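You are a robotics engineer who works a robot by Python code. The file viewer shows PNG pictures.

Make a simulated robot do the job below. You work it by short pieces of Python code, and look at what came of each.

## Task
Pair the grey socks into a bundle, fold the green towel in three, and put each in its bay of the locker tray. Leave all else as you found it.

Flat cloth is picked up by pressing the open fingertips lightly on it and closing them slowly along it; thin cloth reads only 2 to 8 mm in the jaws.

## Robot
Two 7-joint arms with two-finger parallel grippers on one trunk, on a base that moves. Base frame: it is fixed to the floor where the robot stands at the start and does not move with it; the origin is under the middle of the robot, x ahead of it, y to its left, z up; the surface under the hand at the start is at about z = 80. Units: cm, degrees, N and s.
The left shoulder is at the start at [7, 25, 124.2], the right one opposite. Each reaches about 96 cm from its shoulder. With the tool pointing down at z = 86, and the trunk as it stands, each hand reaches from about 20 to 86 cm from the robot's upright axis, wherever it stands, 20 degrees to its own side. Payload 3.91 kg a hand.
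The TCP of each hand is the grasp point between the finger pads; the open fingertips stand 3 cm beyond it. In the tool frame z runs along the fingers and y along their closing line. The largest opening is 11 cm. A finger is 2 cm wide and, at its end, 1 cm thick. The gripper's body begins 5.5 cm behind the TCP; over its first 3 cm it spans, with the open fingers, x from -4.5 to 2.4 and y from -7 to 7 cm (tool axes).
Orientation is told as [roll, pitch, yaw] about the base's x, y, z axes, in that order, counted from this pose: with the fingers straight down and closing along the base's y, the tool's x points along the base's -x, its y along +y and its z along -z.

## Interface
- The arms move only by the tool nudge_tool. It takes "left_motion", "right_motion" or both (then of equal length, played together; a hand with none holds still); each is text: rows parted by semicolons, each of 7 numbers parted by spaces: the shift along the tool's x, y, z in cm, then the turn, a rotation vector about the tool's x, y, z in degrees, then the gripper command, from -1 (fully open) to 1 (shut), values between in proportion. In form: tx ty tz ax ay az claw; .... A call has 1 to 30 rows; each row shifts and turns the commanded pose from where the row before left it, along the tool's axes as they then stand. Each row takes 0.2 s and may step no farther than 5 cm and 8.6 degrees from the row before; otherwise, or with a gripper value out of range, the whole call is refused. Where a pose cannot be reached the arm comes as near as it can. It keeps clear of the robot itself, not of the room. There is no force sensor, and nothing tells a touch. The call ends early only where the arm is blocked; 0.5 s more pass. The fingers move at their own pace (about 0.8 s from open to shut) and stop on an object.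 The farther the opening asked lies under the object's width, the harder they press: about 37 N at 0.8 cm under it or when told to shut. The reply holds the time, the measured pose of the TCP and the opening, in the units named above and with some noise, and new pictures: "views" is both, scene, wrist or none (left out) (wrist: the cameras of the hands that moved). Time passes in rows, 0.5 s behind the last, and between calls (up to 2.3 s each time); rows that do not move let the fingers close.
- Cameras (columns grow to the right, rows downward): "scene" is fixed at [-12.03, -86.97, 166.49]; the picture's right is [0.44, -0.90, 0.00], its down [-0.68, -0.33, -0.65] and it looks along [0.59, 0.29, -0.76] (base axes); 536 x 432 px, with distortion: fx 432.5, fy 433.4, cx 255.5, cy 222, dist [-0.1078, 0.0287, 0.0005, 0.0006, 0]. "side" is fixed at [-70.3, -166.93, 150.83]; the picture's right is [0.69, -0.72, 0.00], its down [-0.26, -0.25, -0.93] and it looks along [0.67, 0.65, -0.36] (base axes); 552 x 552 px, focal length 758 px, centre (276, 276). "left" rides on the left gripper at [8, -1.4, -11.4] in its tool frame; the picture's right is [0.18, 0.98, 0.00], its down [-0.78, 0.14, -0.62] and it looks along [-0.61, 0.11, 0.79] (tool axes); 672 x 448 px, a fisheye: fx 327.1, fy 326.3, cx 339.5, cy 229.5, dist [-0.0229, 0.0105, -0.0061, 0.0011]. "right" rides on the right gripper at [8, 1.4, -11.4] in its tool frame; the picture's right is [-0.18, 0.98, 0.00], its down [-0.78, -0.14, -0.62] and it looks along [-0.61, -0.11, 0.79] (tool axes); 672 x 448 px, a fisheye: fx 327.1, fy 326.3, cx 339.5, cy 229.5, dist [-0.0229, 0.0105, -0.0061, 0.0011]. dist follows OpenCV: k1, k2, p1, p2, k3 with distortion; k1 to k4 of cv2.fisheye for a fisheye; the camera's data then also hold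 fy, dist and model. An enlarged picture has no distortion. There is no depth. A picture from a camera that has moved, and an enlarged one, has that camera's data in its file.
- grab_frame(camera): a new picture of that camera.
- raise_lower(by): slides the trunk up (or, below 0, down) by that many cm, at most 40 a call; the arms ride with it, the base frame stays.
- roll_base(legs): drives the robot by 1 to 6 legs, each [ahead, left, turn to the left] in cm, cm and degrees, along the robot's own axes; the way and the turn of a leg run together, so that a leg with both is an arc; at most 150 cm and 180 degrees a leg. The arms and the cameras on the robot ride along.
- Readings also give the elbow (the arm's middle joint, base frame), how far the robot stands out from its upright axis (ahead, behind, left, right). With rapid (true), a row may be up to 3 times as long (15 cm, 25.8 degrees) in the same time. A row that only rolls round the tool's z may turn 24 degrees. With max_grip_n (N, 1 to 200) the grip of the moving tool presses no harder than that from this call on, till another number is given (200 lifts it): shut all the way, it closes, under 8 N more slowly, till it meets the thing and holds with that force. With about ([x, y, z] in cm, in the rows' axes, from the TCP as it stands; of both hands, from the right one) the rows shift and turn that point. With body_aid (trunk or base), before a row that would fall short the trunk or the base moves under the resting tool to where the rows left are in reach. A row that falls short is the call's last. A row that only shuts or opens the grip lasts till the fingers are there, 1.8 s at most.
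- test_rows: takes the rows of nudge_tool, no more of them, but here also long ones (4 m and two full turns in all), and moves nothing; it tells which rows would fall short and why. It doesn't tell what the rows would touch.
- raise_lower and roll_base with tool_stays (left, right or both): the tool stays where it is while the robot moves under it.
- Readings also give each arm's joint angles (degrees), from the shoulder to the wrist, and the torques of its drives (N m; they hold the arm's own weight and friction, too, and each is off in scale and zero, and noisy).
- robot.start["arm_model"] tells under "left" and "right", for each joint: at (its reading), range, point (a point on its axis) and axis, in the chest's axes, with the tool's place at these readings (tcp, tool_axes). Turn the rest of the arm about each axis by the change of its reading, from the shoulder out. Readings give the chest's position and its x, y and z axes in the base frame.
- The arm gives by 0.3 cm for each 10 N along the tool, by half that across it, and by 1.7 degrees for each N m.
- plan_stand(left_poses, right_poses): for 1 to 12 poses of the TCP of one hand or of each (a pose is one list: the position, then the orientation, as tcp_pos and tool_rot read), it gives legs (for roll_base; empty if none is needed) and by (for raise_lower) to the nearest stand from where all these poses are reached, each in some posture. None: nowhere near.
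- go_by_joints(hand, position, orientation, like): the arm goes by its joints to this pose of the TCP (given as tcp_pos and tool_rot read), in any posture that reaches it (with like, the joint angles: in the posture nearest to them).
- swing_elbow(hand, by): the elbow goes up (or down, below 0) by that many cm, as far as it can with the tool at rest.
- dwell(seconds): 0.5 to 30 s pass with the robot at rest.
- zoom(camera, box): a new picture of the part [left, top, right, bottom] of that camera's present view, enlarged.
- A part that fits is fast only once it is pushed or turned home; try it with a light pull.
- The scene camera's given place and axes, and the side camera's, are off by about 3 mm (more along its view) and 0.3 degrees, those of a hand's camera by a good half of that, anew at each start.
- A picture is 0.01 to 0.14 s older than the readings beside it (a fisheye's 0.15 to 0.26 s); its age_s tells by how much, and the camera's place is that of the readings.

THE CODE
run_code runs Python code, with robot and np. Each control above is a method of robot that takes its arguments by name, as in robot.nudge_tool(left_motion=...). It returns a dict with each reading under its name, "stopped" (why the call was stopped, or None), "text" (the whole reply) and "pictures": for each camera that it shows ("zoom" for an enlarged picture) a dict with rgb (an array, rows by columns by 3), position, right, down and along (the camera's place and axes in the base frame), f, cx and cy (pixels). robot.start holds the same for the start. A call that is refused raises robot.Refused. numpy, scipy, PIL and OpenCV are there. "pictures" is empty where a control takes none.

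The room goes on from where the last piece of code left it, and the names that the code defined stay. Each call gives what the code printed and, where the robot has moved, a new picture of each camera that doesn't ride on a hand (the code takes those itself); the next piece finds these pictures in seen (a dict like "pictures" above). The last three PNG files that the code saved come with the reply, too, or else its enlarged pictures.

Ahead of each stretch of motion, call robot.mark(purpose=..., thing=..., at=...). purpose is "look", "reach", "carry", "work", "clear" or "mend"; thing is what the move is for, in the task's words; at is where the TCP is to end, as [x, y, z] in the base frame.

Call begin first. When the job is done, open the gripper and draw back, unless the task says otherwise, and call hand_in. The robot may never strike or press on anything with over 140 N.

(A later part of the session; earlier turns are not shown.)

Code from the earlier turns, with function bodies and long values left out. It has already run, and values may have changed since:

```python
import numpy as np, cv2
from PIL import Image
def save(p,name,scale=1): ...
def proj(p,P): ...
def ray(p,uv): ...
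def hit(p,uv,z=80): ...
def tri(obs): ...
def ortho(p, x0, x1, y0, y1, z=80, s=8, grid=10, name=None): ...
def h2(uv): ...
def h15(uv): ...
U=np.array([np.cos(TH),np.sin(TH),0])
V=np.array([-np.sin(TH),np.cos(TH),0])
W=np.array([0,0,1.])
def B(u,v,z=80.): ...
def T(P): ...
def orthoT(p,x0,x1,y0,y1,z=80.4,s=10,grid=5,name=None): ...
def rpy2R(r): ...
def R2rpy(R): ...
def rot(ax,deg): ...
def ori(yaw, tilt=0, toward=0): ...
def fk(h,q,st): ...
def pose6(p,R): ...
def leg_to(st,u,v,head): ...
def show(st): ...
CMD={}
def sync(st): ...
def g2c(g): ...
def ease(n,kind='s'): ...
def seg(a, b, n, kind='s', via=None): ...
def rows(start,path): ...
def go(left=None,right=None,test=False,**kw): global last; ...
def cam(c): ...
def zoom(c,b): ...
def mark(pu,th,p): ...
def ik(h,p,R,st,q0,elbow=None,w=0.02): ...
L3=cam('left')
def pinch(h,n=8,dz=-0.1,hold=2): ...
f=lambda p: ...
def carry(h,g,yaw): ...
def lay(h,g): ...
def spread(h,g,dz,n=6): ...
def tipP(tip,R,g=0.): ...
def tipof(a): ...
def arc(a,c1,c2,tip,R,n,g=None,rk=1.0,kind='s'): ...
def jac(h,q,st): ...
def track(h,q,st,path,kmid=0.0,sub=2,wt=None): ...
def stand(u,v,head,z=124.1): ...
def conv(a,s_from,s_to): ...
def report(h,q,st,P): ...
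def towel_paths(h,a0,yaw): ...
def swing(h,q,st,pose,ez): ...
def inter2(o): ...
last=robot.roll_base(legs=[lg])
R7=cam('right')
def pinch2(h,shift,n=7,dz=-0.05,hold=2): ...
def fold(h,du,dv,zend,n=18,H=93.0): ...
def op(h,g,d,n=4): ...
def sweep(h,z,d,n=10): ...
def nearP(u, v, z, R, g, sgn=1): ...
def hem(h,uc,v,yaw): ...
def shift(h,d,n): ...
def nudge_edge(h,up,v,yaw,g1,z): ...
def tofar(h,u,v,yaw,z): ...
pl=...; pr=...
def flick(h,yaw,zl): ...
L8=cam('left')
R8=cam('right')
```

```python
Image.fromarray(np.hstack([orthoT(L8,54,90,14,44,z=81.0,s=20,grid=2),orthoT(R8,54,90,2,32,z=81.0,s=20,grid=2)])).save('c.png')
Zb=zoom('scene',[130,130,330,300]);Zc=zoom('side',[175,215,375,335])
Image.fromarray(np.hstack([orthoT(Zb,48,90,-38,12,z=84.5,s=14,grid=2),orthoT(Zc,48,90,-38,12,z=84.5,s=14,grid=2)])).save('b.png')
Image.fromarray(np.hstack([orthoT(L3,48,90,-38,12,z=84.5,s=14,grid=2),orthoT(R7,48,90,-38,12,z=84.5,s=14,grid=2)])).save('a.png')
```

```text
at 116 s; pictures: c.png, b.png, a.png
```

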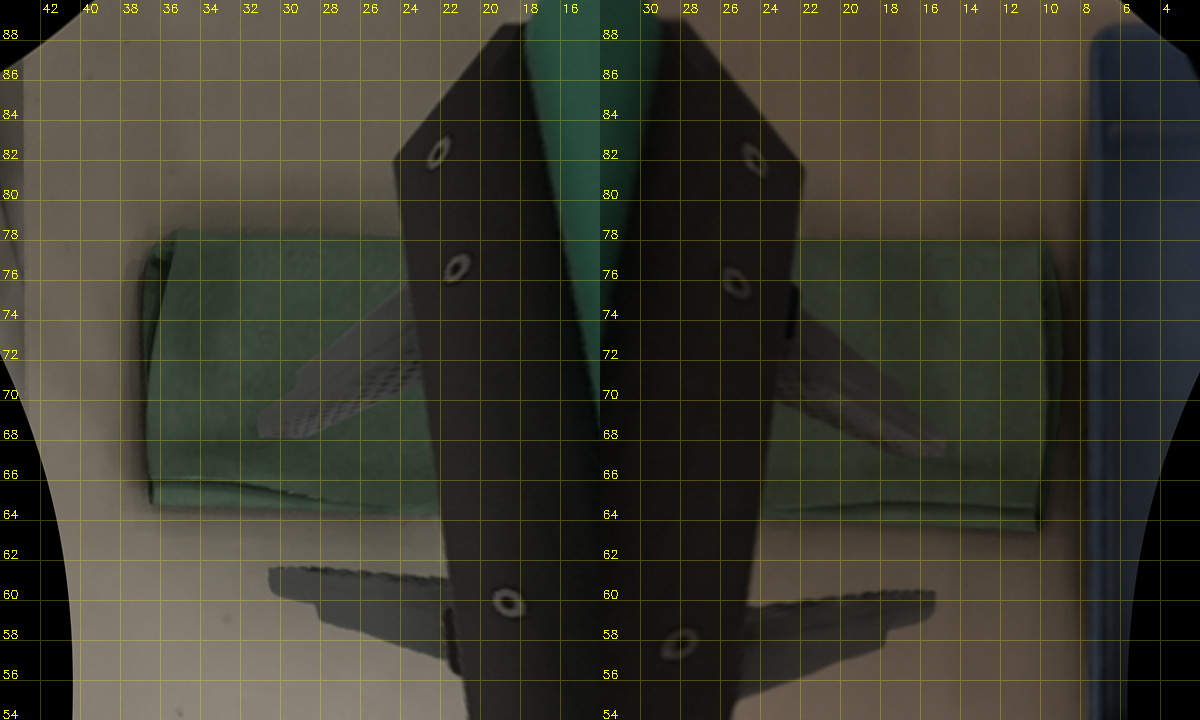

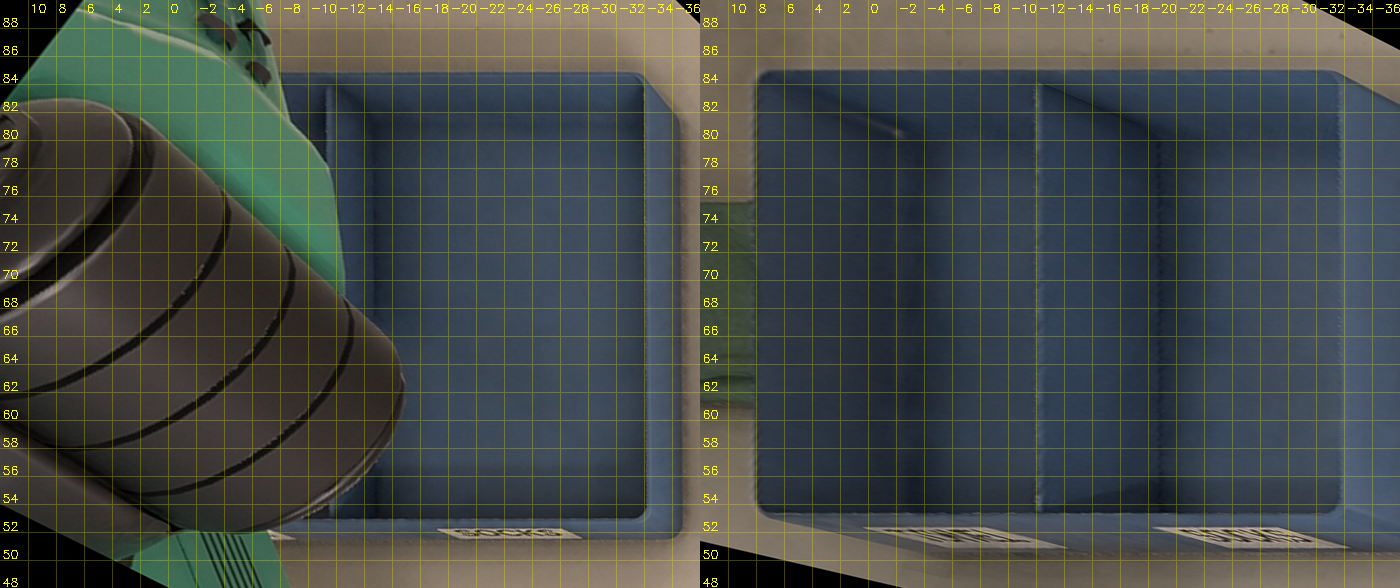

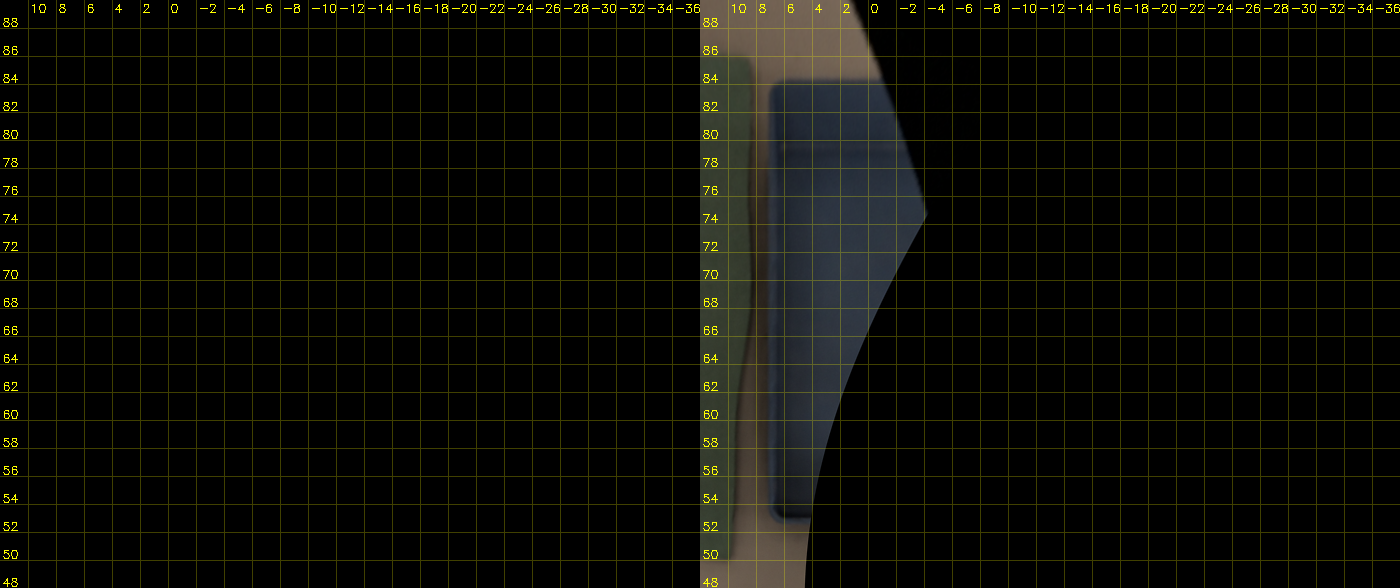

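```python
mark('reach','green towel',B(71.2,32.4,83.9))
def down(h,u,v,yaw,z,g):
    a=CMD[h];t=T(tipof(a))
    return arc(a,B(t[0]+3,v,t[2]+.3),B(u,v,t[2]),B(u,v,z),ori(yaw),8,g=g,rk=1.5)
pl=down('left',71.2,32.4,-91,80.88,5.0);pr=down('right',70.8,13.9,89,80.8,5.0)
def addpinch(p,n=9):
    a=p[-1];return p+[a]+seg(a,(a[0],a[1],0.),n,'l')+[(a[0],a[1],0.)]*2
go(addpinch(pl),addpinch(pr))
L8=cam('left');R8=cam('right');save(L8,'a.png',1.5);save(R8,'b.png',1.5)
save(zoom('side',[170,180,300,270]),'c.png',2)
```

```text
t 121.7 stopped None base [ 31.4 -20.1] 21.9 chest z 124.22
  left T [71.31 32.1  84.14] rpy [-0.1, -0.2, -117.2] gap 1.07 elbow [ 34.5  38.9 102.4] q [36.9, 47.0, -46.3, 96.7, 57.2, -93.1, -78.0] tq [14.4, 10.19, 6.42, 2.54, -0.28, -0.19, 0.22]
  right T [70.82 13.9  84.07] rpy [0.1, -0.1, 63.0] gap 1.11 elbow [ 79.  -22.2 107.8] q [66.0, -4.5, -93.0, 77.6, 66.7, -83.8, 16.9] tq [16.76, -0.65, 7.93, 1.94, -0.33, -0.53, 0.24]
  err left [ 0.11 -0.3   0.26] [-0.1  0.2 -0.2]
  err right [0.02 0.   0.27] [0.1 0.  0. ]
at 122 s; pictures: scene, side, a.png, b.png, c.png
```

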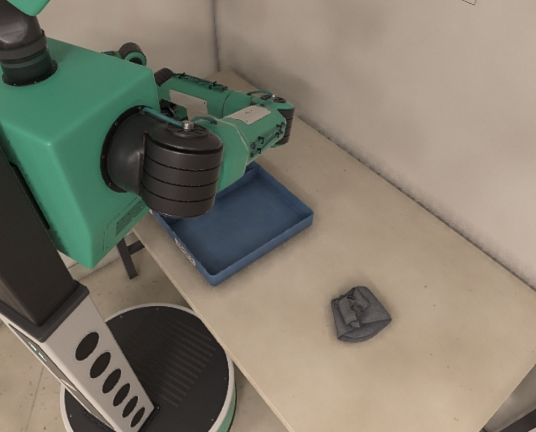

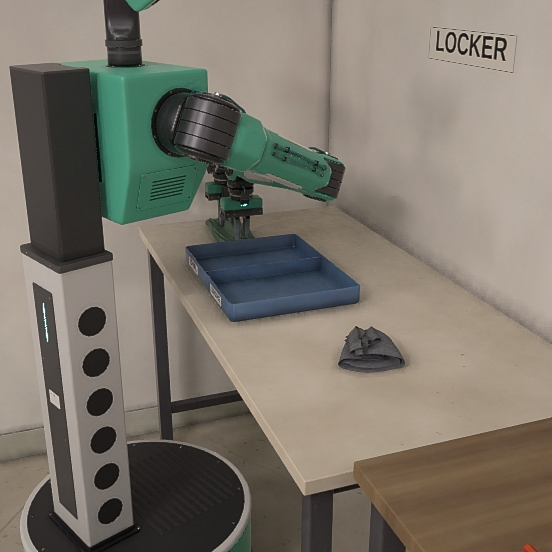

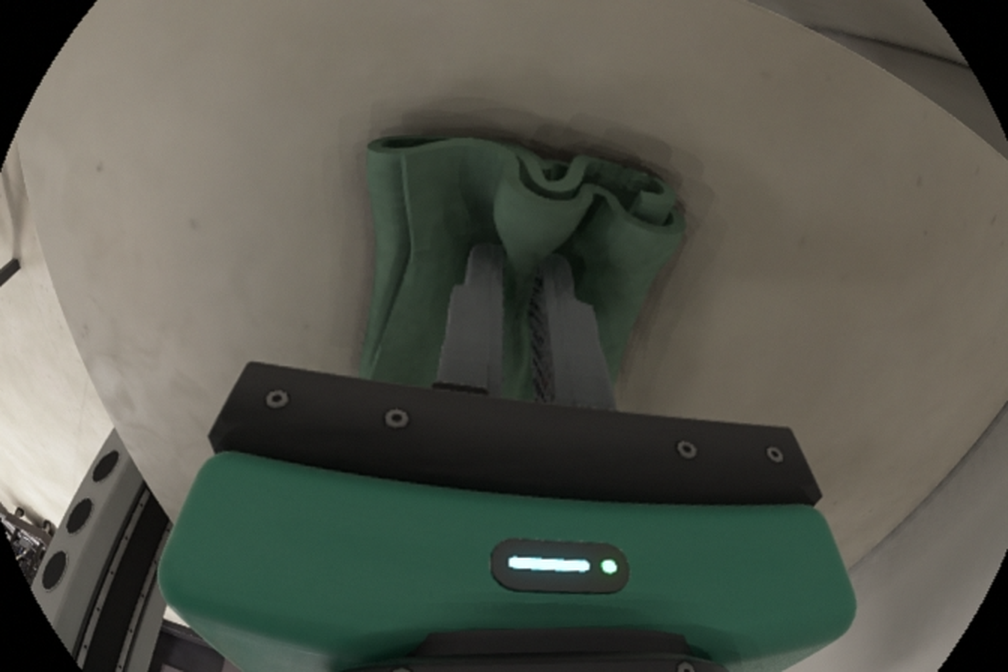

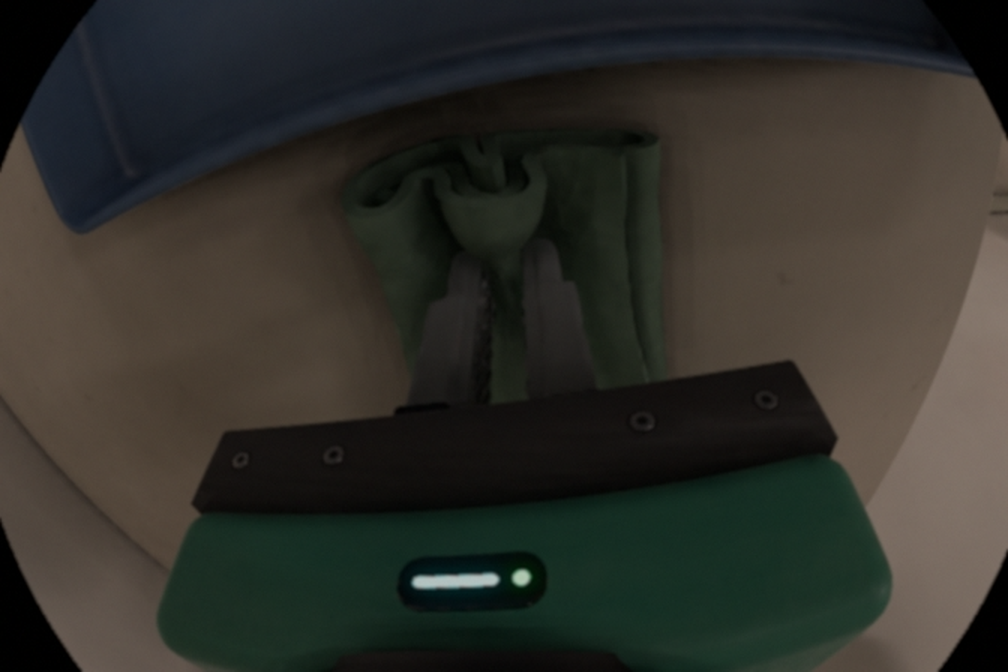

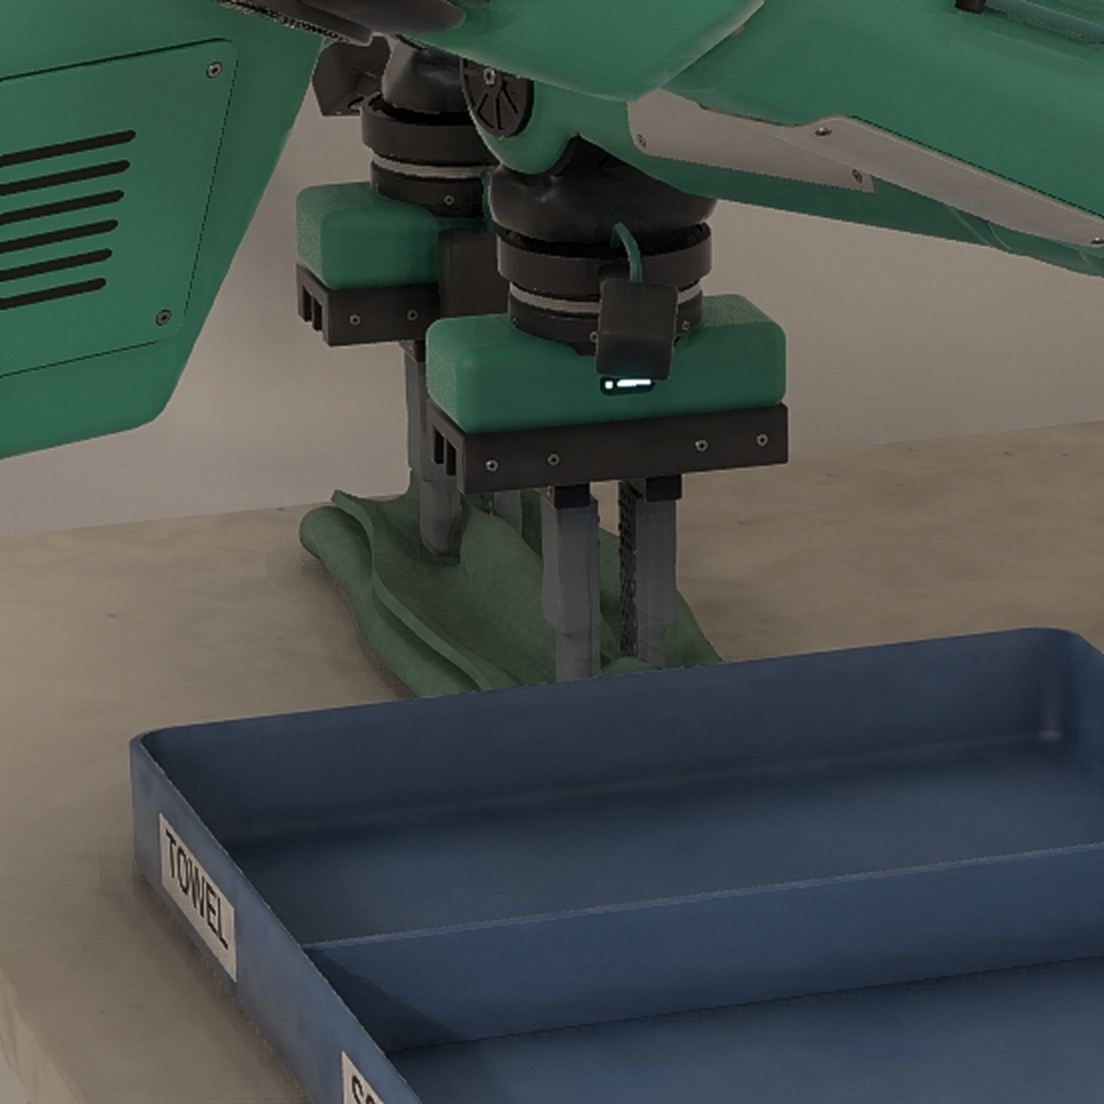

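```python
c0=(CMD['left'][0]+CMD['right'][0])/2;c1=B(68.65,-2.3,90.0)
def carry2(h,n=24):
    a=CMD[h];o=[]
    p1=c0+W*13;p2=c1+W*5+V*6
    for t in ease(n):
        t=min(t,1);c=(1-t)**3*c0+3*t*(1-t)**2*p1+3*t*t*(1-t)*p2+t**3*c1
        s=np.clip((t-.15)/.8,0,1);s=.5*s+.5*(3*s*s-2*s**3);M=rot(W,91.2*s)
        o.append((c+M@(a[0]-c0),M@a[1],0.))
    return o
pl=carry2('left');pr=carry2('right')
print([T(tipof(p)).round(1).tolist() for p in pr][::2])
print([x[1].round(0).tolist() for x in track('left',last['left_joint angles'],last,pl)][::3])
print([x[1].round(0).tolist() for x in track('right',last['right_joint angles'],last,pr)][::3])
go(pl,pr,test=True)
```

```text
[[70.8, 13.9, 81.7], [70.8, 13.5, 83.8], [70.7, 12.5, 86.0], [71.7, 10.9, 87.9], [73.0, 8.7, 89.4], [74.6, 6.4, 90.4], [76.1, 4.3, 90.7], [77.2, 2.6, 90.5], [77.8, 1.2, 89.9], [78.0, 0.1, 89.1], [77.9, -0.9, 88.1], [77.9, -1.9, 87.3]]
[[35.0, 39.0, 102.0], [35.0, 40.0, 103.0], [35.0, 40.0, 103.0], [34.0, 39.0, 102.0], [35.0, 36.0, 99.0], [37.0, 31.0, 94.0], [38.0, 25.0, 90.0], [39.0, 21.0, 88.0]]
[[79.0, -22.0, 108.0], [80.0, -23.0, 110.0], [82.0, -25.0, 111.0], [84.0, -28.0, 113.0], [85.0, -32.0, 115.0], [86.0, -34.0, 116.0], [86.0, -36.0, 116.0], [86.0, -37.0, 115.0]]
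every row is in reach
at 122 s; pictures: scene, side
```

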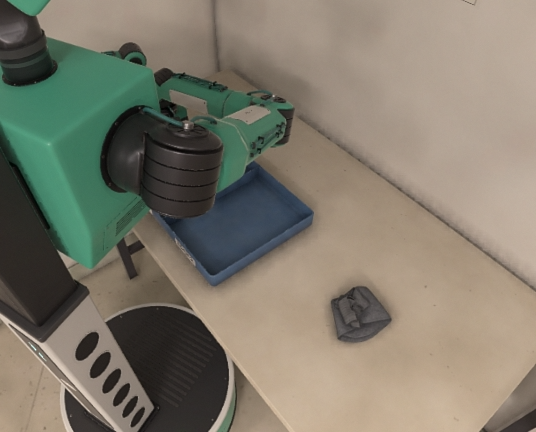

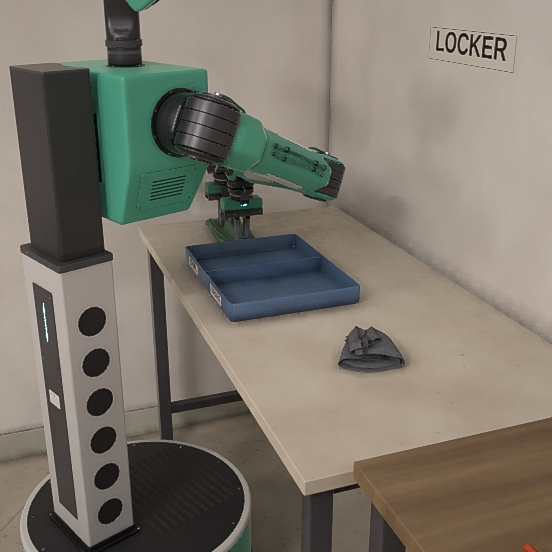

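```python
def carry2(h,n=24):
    a=CMD[h];o=[]
    for t in ease(n):
        t=min(t,1);k=np.clip((t-.12)/.84,0,1);k=k*k*(3-2*k)
        c=c0+(c1-c0)*k;c[2]=(1-t)**3*c0[2]+3*t*(1-t)**2*(c0[2]+14)+3*t*t*(1-t)*(c1[2]+4)+t**3*c1[2]
        s=np.clip((t-.15)/.83,0,1);s=.5*s+.5*(3*s*s-2*s**3);M=rot(W,91.2*s)
        o.append((c+M@(a[0]-c0),M@a[1],0.))
    return o
pl=carry2('left');pr=carry2('right')
print([T(tipof(p)).round(1).tolist() for p in pr][::2])
go(pl,pr,test=True)
mark('carry','green towel',pl[-1][0]-W*5.6)
go(pl,pr)
L8=cam('left');R8=cam('right');save(L8,'a.png',1.5);save(R8,'b.png',1.5)
save(zoom('side',[170,170,350,320]),'c.png',2)
```

```text
[[70.8, 13.9, 81.8], [70.8, 13.9, 84.0], [70.9, 13.7, 86.2], [71.8, 12.3, 88.2], [73.1, 9.7, 89.7], [74.6, 6.4, 90.5], [76.0, 3.1, 90.6], [77.1, 0.3, 90.3], [77.6, -1.7, 89.6], [77.9, -2.7, 88.8], [77.9, -2.8, 88.0], [77.9, -2.3, 87.2]]
every row is in reach
t 127.0 stopped None base [ 31.4 -20.1] 21.9 chest z 124.17
  left T [59.63 -2.38 90.3 ] rpy [-0.2, 0.1, -26.3] gap 1.01 elbow [ 49.7  32.8 103.6] q [55.2, 27.9, -85.6, 131.9, 58.6, -100.6, 77.6] tq [16.23, 0.26, 6.76, 4.99, 0.52, -0.01, 0.3]
  right T [77.87 -2.57 90.12] rpy [0.1, -0.2, 153.8] gap 1.07 elbow [ 86.2 -38.1 114.8] q [76.3, 21.0, -96.5, 103.6, 74.7, -82.2, -73.4] tq [20.3, 2.98, 11.52, 1.0, -0.91, -0.22, 0.04]
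  err left [ 0.23 -0.09  0.26] [-0.1  0.2 -0.5]
  err right [-0.03 -0.27  0.16] [-0.   0.2 -0.4]
at 127 s; pictures: scene, side, a.png, b.png, c.png
```

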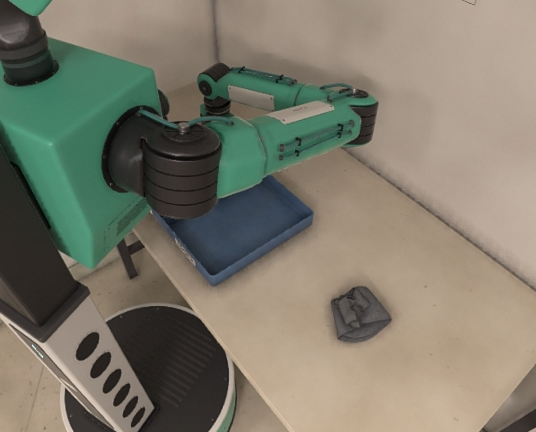

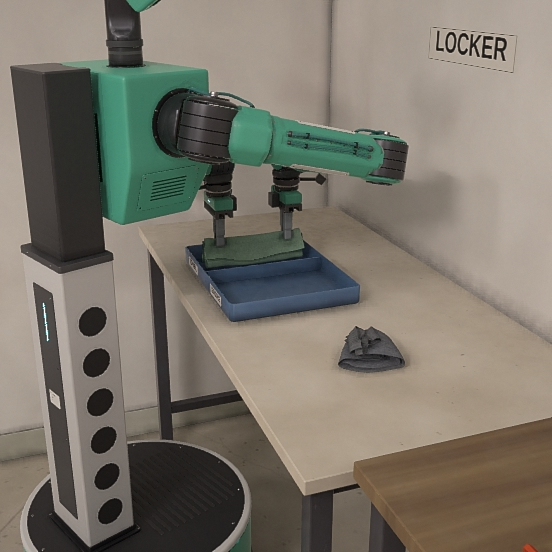

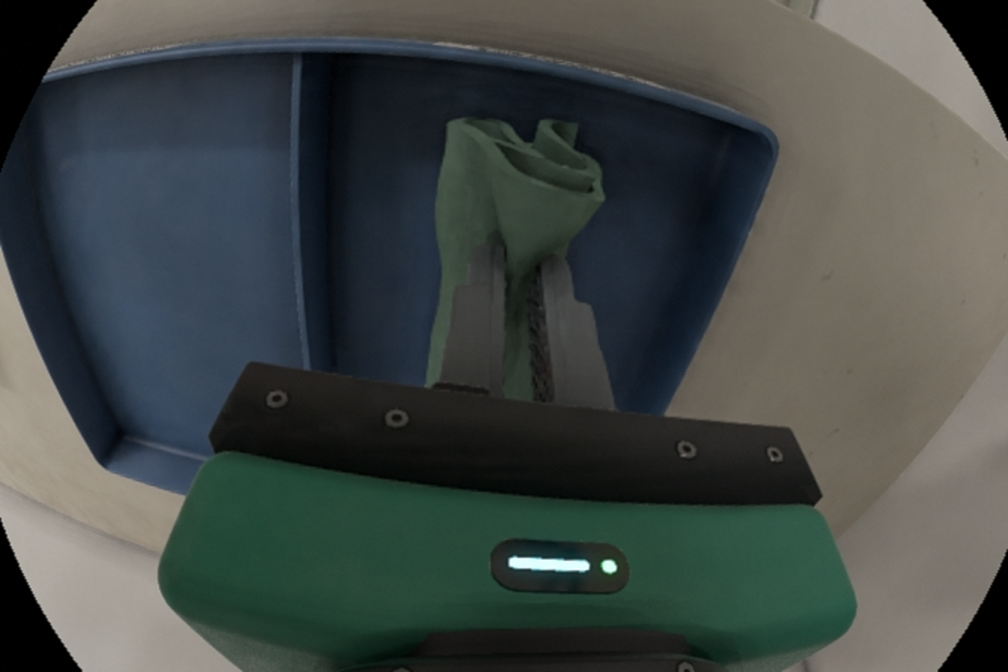

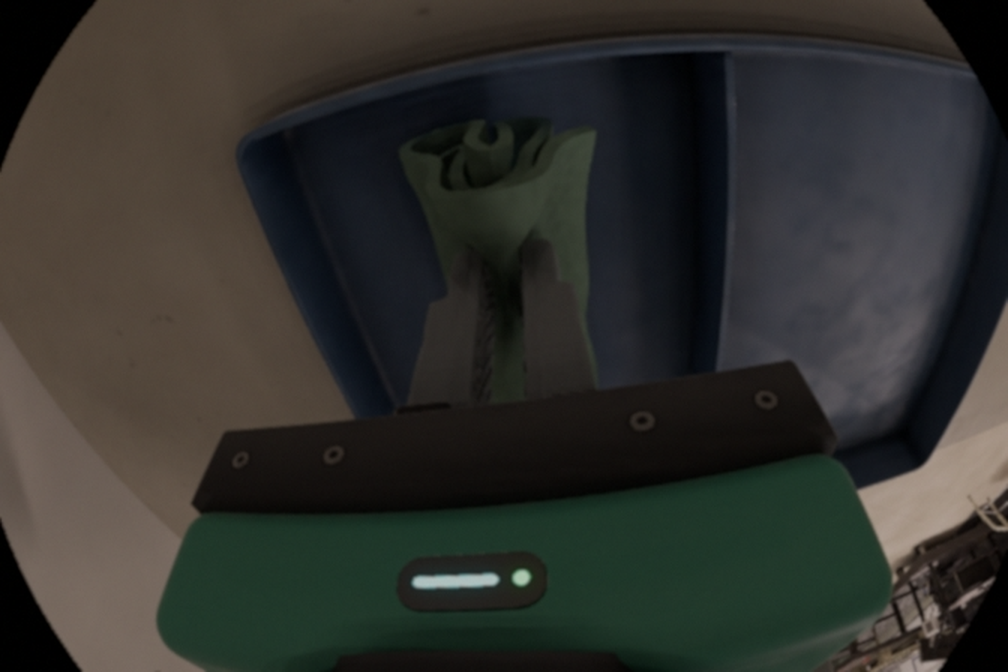

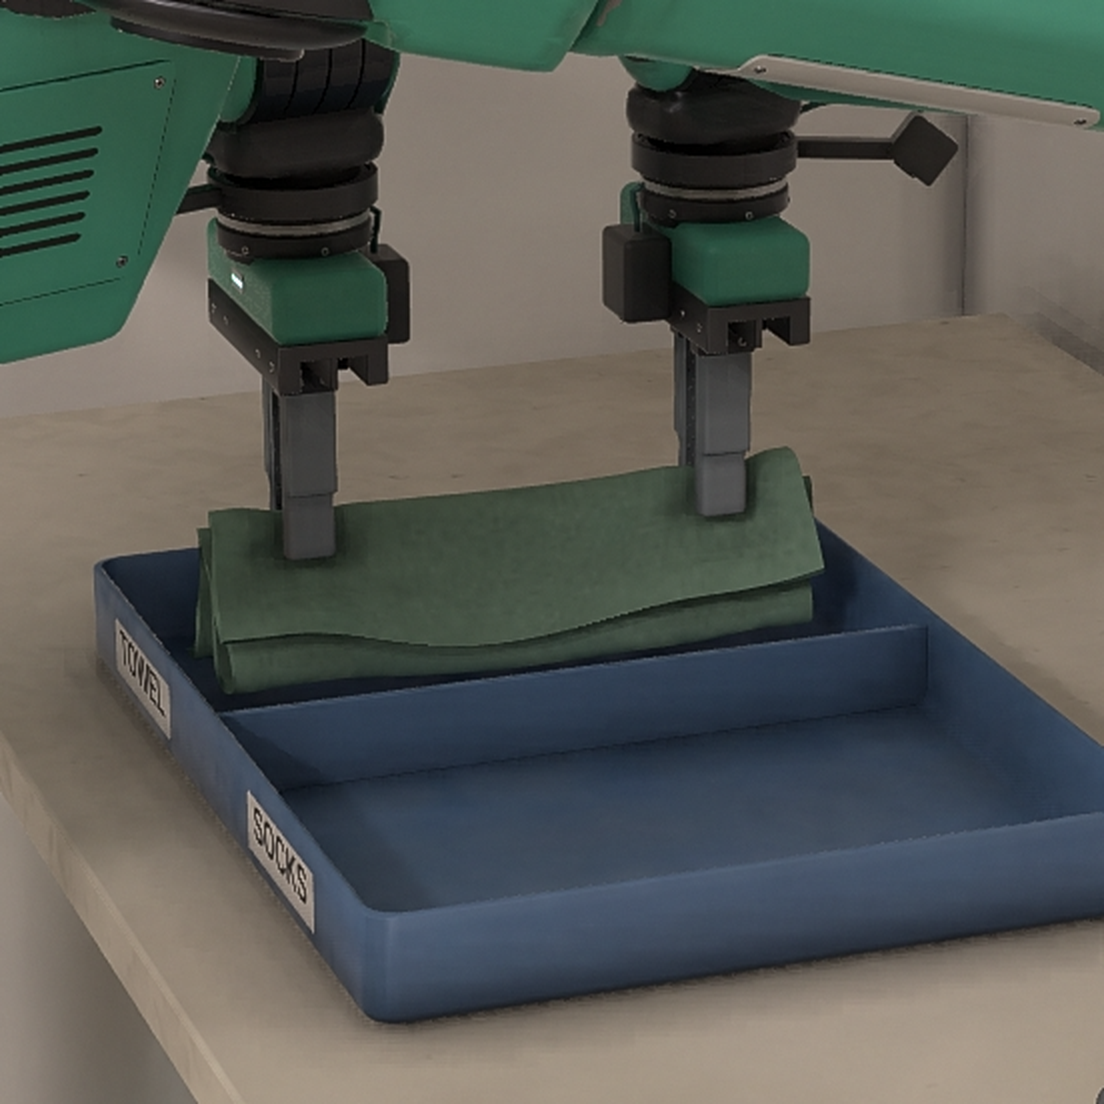

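```python
za=zoom('left',[250,50,450,200]);zb=zoom('right',[230,50,430,200]);zc=zoom('side',[190,225,240,275])
def bright(p,name,s=1.3,g=0.7):
    im=(255*(p['rgb']/255.)**g).astype(np.uint8);Image.fromarray(im).resize((int(im.shape[1]*s),int(im.shape[0]*s)),Image.LANCZOS).save(name)
bright(za,'a.png');bright(zb,'b.png');bright(zc,'c.png')
zs=zoom('side',[170,170,350,320])
for n,o in{'L top-flap corner':[(L8,h15((447,122))),(zs,h2((217,640)))],'L foot A':[(L8,h15((485,121))),(zs,h2((228,692)))],'L foot B':[(L8,h15((560,121))),(zs,h2((196,658)))],
 'R top-flap corner':[(R8,h15((596,130))),(zs,h2((826,570)))],'R foot A':[(R8,h15((548,121))),(zs,h2((812,620)))]}.items():
    X,r=tri(o);print(n,T(X).round(1),np.array(r).tolist())
for n,p,uvs in(('L',L8,[(297,53),(775,138),(500,52)]),('R',R8,[(729,52),(240,150),(500,58)])):
    print(n,[T(hit(p,h15(uv),84.5)).round(1).tolist() for uv in uvs])
```

```text
L top-flap corner [55.3 -5.4 85.1] [[0.3, -1.1], [0.7, -0.3]]
L foot A [55.8 -4.2 82.3] [[-0.6, 1.6], [-1.2, 0.2]]
L foot B [55.2 -1.4 82.9] [[-0.8, 1.9], [-1.4, 0.2]]
R top-flap corner [81.9 -6.2 85.2] [[0.6, -1.8], [-1.1, -0.3]]
R foot A [81.8 -4.8 82.5] [[0.5, -1.8], [-1.3, -0.4]]
L [[53.3, -11.2, 84.5], [53.1, 6.6, 84.5], [52.7, -4.1, 84.5]]
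R [[84.2, -11.4, 84.5], [84.1, 6.8, 84.5], [84.7, -3.5, 84.5]]
at 127 s; pictures: a.png, b.png, c.png
```

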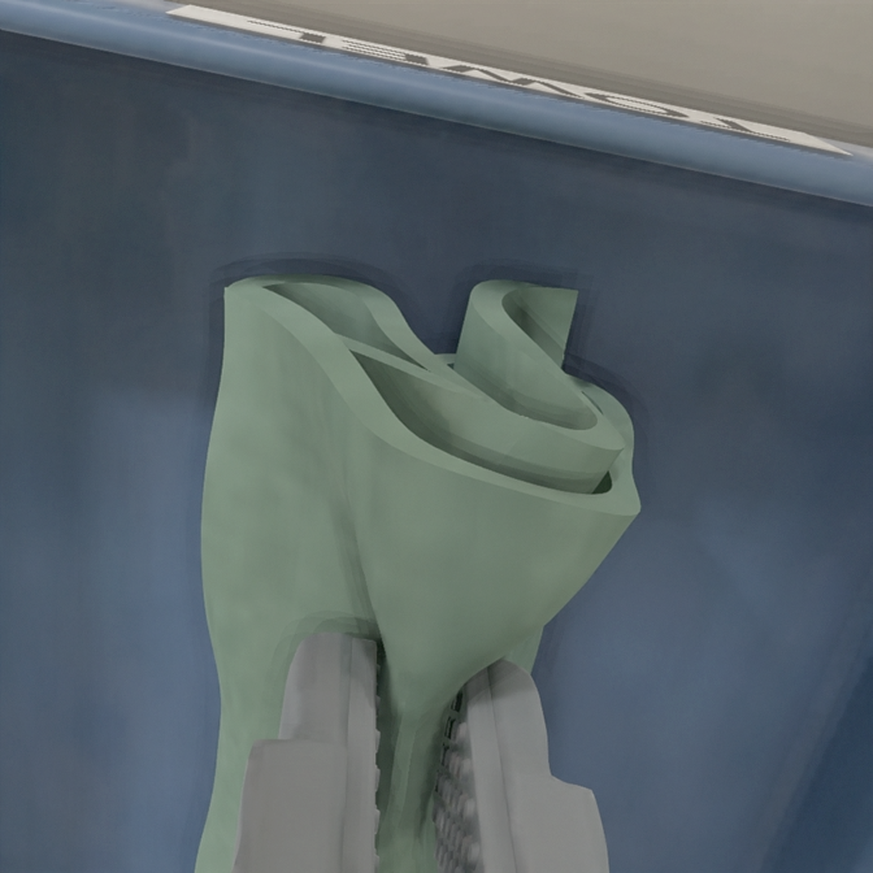

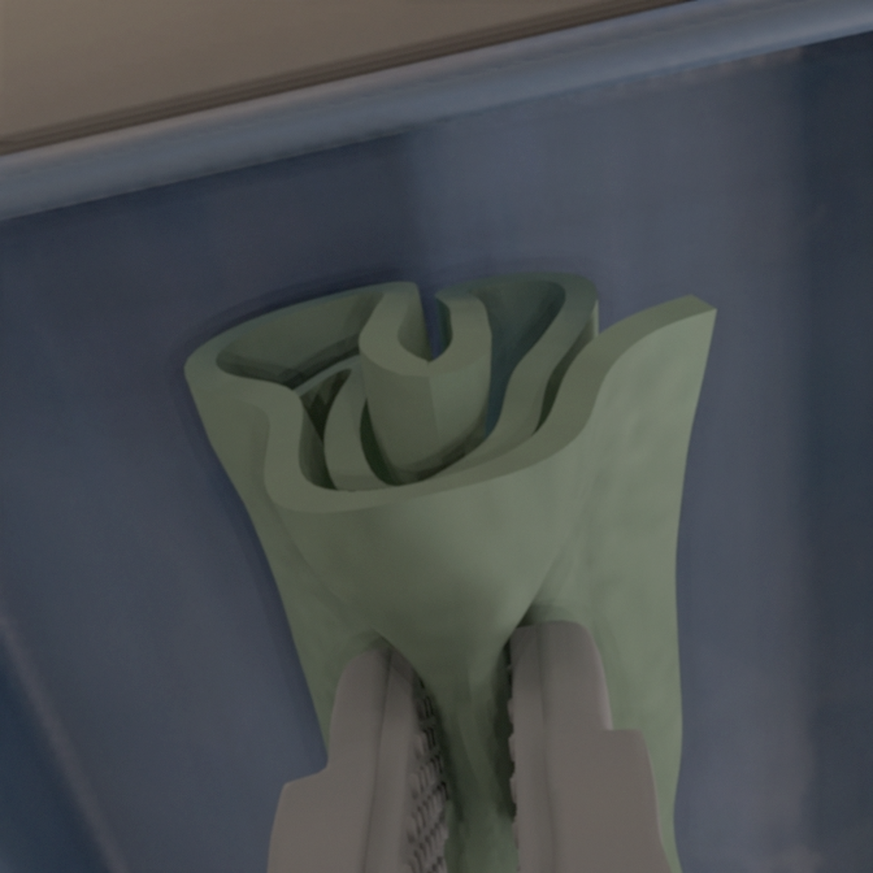

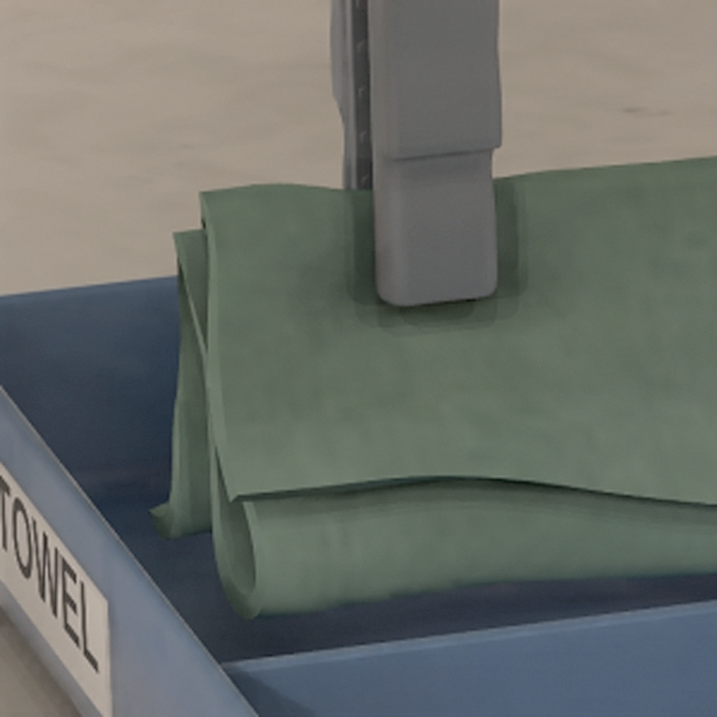

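```python
def glide(h):
    a=CMD[h];p0=a[0].copy();p0[2]=0;p0=p0+V*0.1;o=[]
    for du,z in[(-.5,86.4),(-1.1,85.8),(-1.4,85.3),(-.9,85.05),(-.3,84.85),(.3,84.65),(.8,84.45),(1.2,84.25),(.8,84.0),(.3,83.7),(-.1,83.4)]:
        o.append((p0+U*du+W*(z+3-0.15),a[1],0.))
    return o
go(glide('left'),glide('right'))
za=zoom('left',[230,30,470,210]);zb=zoom('right',[210,30,450,210]);bright(za,'a.png');bright(zb,'b.png')
save(zoom('side',[180,200,330,310]),'c.png',1.5)
```

```text
t 130.1 stopped None base [ 31.4 -20.1] 21.9 chest z 124.17
  left T [59.4  -2.41 86.54] rpy [-0.2, 0.1, -26.3] gap 1.01 elbow [ 48.2  32.8 102. ] q [52.2, 28.9, -88.4, 129.2, 53.5, -97.2, 75.2] tq [15.92, 0.88, 6.37, 5.86, 0.41, -0.05, 0.41]
  right T [77.72 -2.33 86.39] rpy [0.1, -0.2, 153.8] gap 1.07 elbow [ 85.4 -38.  113. ] q [73.2, 20.1, -98.2, 101.2, 71.5, -79.8, -74.0] tq [20.57, 2.71, 11.28, 1.38, -0.72, -0.3, 0.0]
  err left [ 0.1  -0.21  0.29] [-0.1  0.2 -0.5]
  err right [-0.09 -0.12  0.14] [-0.   0.2 -0.4]
at 130 s; pictures: scene, side, a.png, b.png, c.png
```

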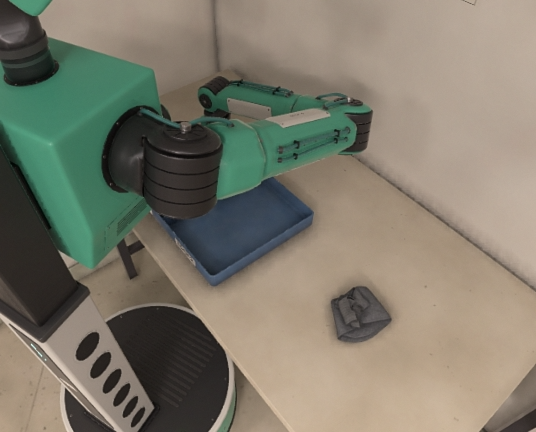

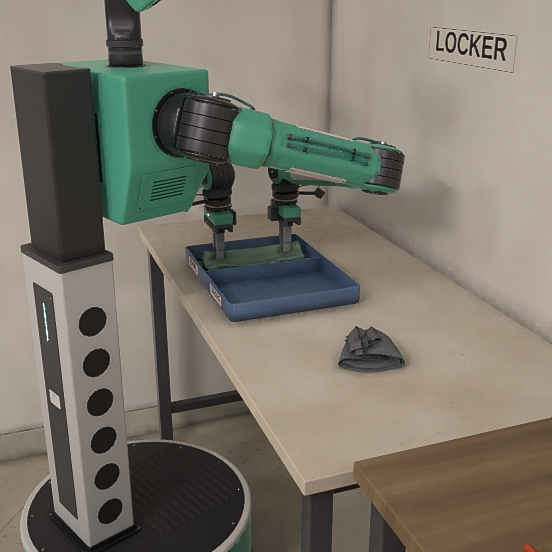

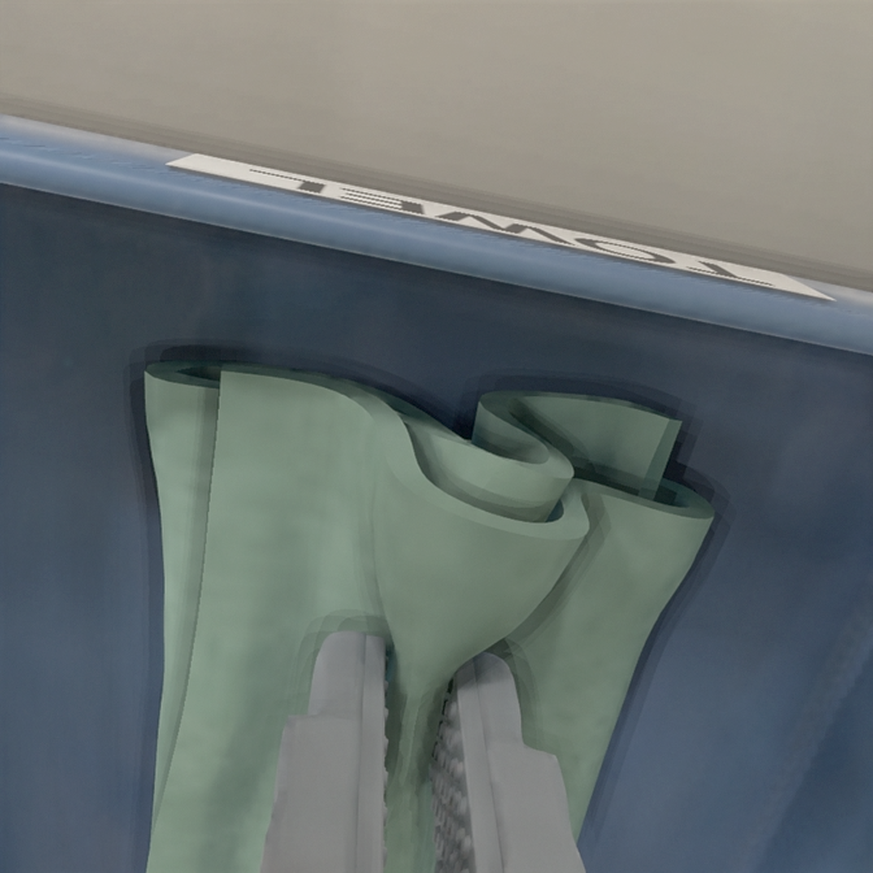

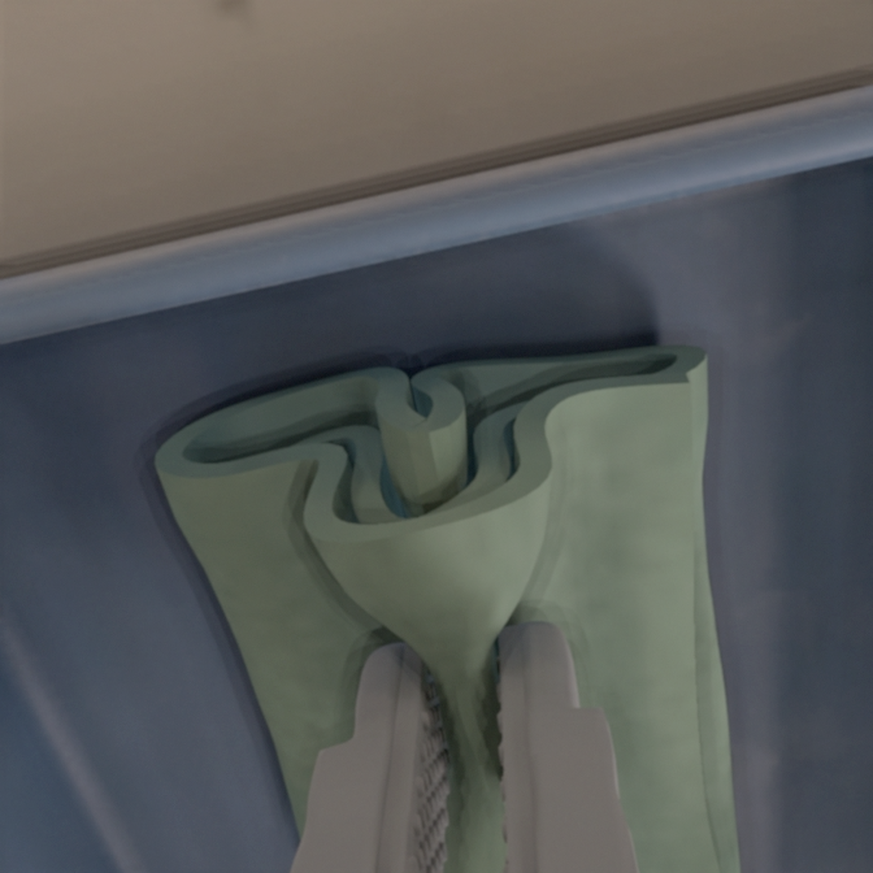

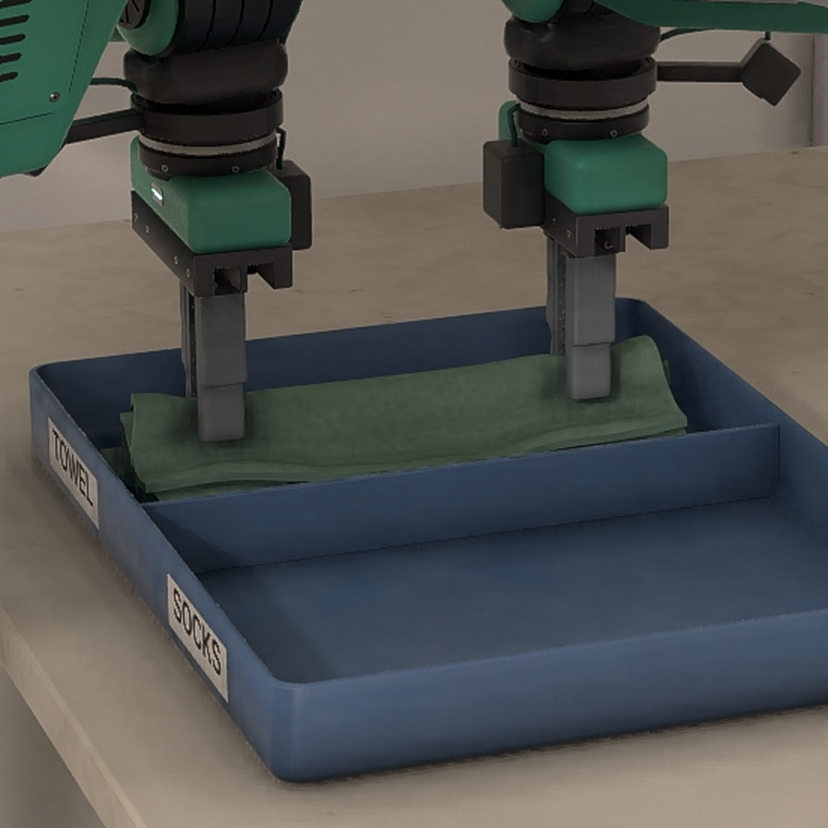

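```python
def toz(h,z,n=5):
    a=CMD[h];p=a[0].copy();p[2]=z;return seg(a,(p,a[1],a[2]),n,'o')
go(toz('left',83.98),toz('right',84.1))
za=zoom('left',[230,30,470,210]);zb=zoom('right',[210,30,450,210]);bright(za,'a.png');bright(zb,'b.png')
```

```text
t 131.4 stopped None base [ 31.4 -20.1] 21.9 chest z 124.13
  left T [59.36 -2.27 84.59] rpy [-0.2, -0.1, -26.2] gap 1.01 elbow [ 47.7  32.7 101.6] q [50.8, 29.2, -89.5, 127.4, 51.2, -95.2, 73.9] tq [12.85, 2.39, 4.13, 3.43, 0.59, -0.05, 0.32]
  right T [77.72 -2.38 84.72] rpy [0.0, -0.1, 153.9] gap 1.06 elbow [ 85.5 -37.8 111.9] q [71.7, 19.8, -99.0, 99.8, 70.1, -78.6, -74.6] tq [16.48, 2.27, 7.45, -0.04, -0.8, -0.06, 0.02]
  err left [ 0.06 -0.07  0.61] [-0.2 -0.  -0.4]
  err right [-0.08 -0.17  0.62] [ 0.   0.1 -0.3]
at 131 s; pictures: scene, side, a.png, b.png
```

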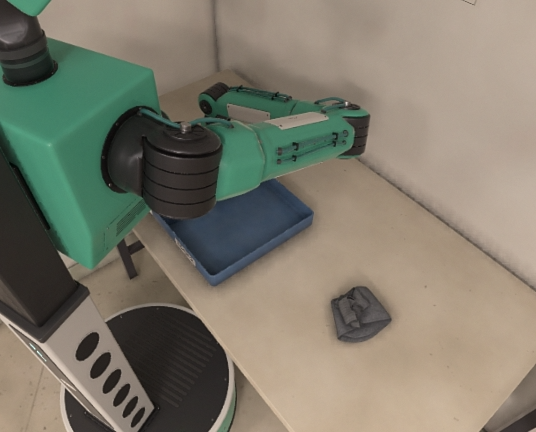

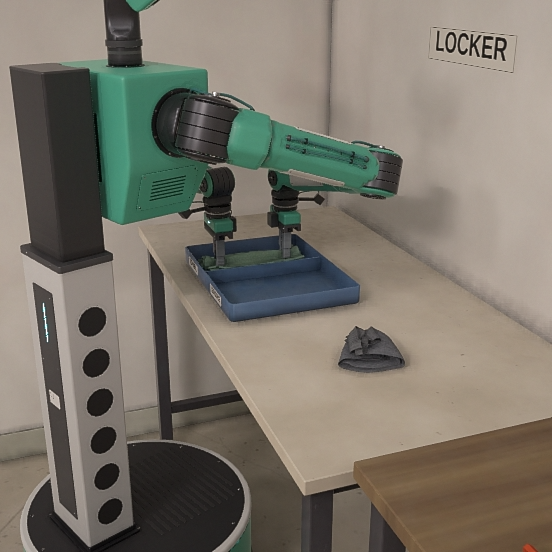

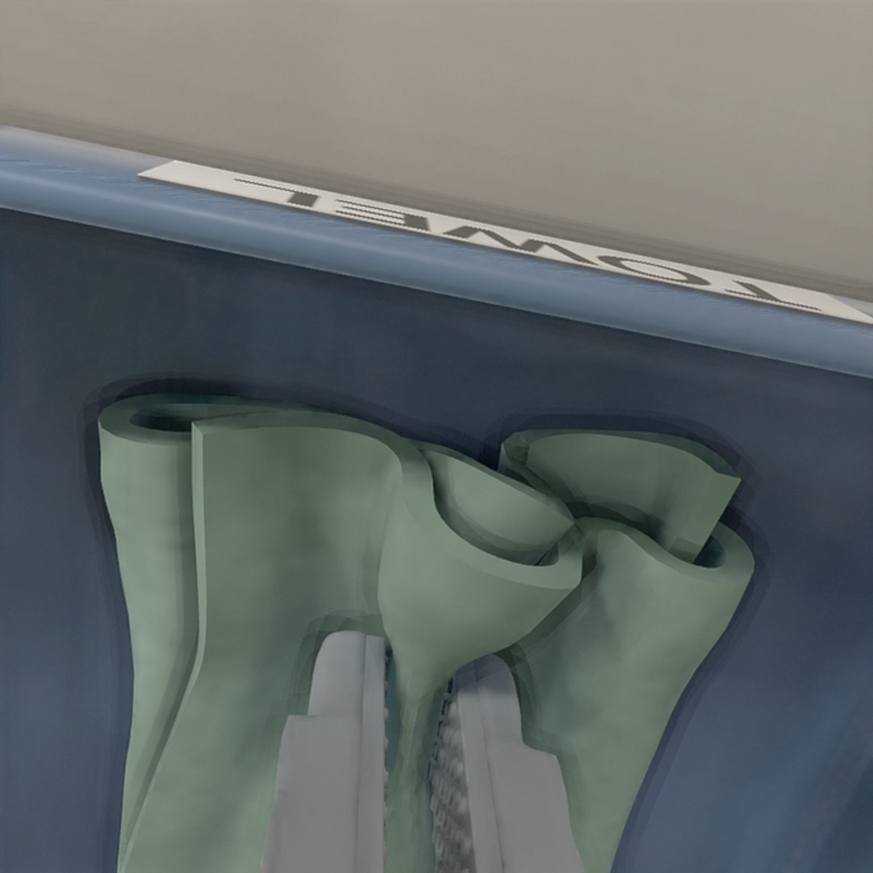

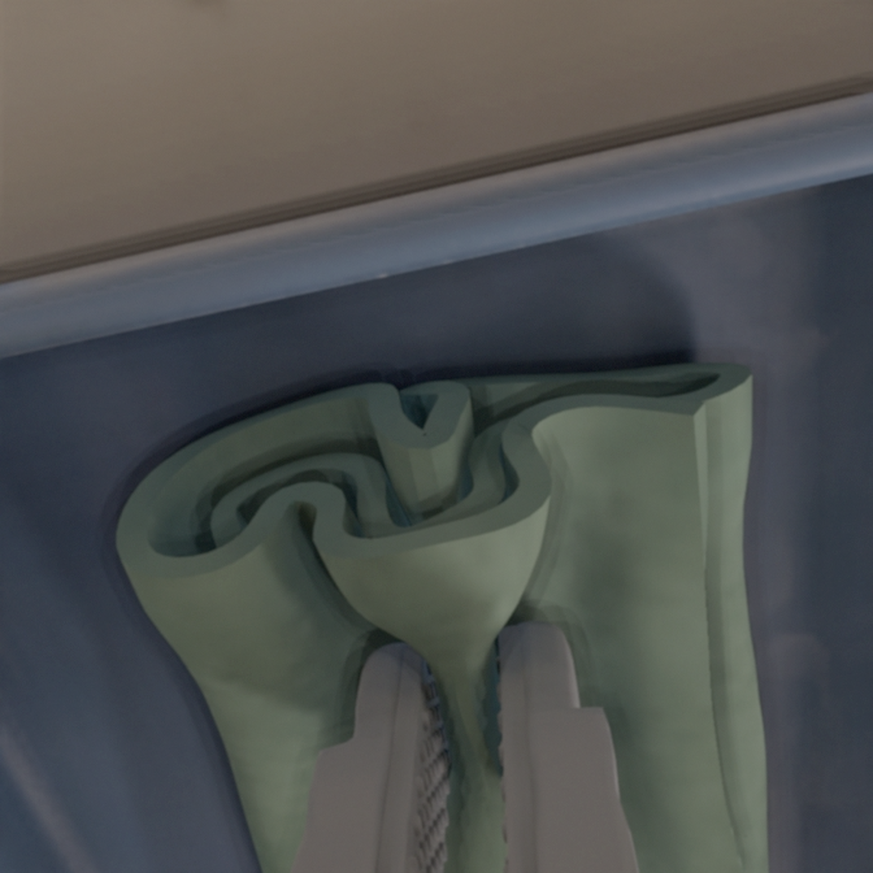

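```python
go(spread('left',5.4,0.03,9),spread('right',5.4,0.12,9))
L9=cam('left');R9=cam('right');bright(L9,'a.png',1.5);bright(R9,'b.png',1.5)
save(zoom('side',[180,200,330,310]),'c.png',1.5)
```

```text
t 134.3 stopped None base [ 31.4 -20.1] 21.9 chest z 124.17
  left T [59.41 -2.46 84.39] rpy [-0.2, -0.2, -25.6] gap 5.34 elbow [ 47.3  32.8 101.1] q [50.4, 29.2, -89.7, 127.5, 50.5, -95.2, 74.5] tq [14.43, 0.42, 6.34, 4.84, 0.24, 0.1, 0.12]
  right T [77.8  -2.4  84.52] rpy [-0.1, -0.1, 154.0] gap 5.32 elbow [ 85.1 -37.8 111.8] q [71.6, 20.0, -99.0, 99.8, 69.9, -78.3, -74.7] tq [17.44, 2.8, 9.11, 1.7, -0.42, -0.22, 0.22]
  err left [ 0.12 -0.27  0.38] [-0.3 -0.1  0.2]
  err right [ 0.   -0.19  0.3 ] [ 0.1  0.  -0.2]
at 134 s; pictures: scene, side, a.png, b.png, c.png
```

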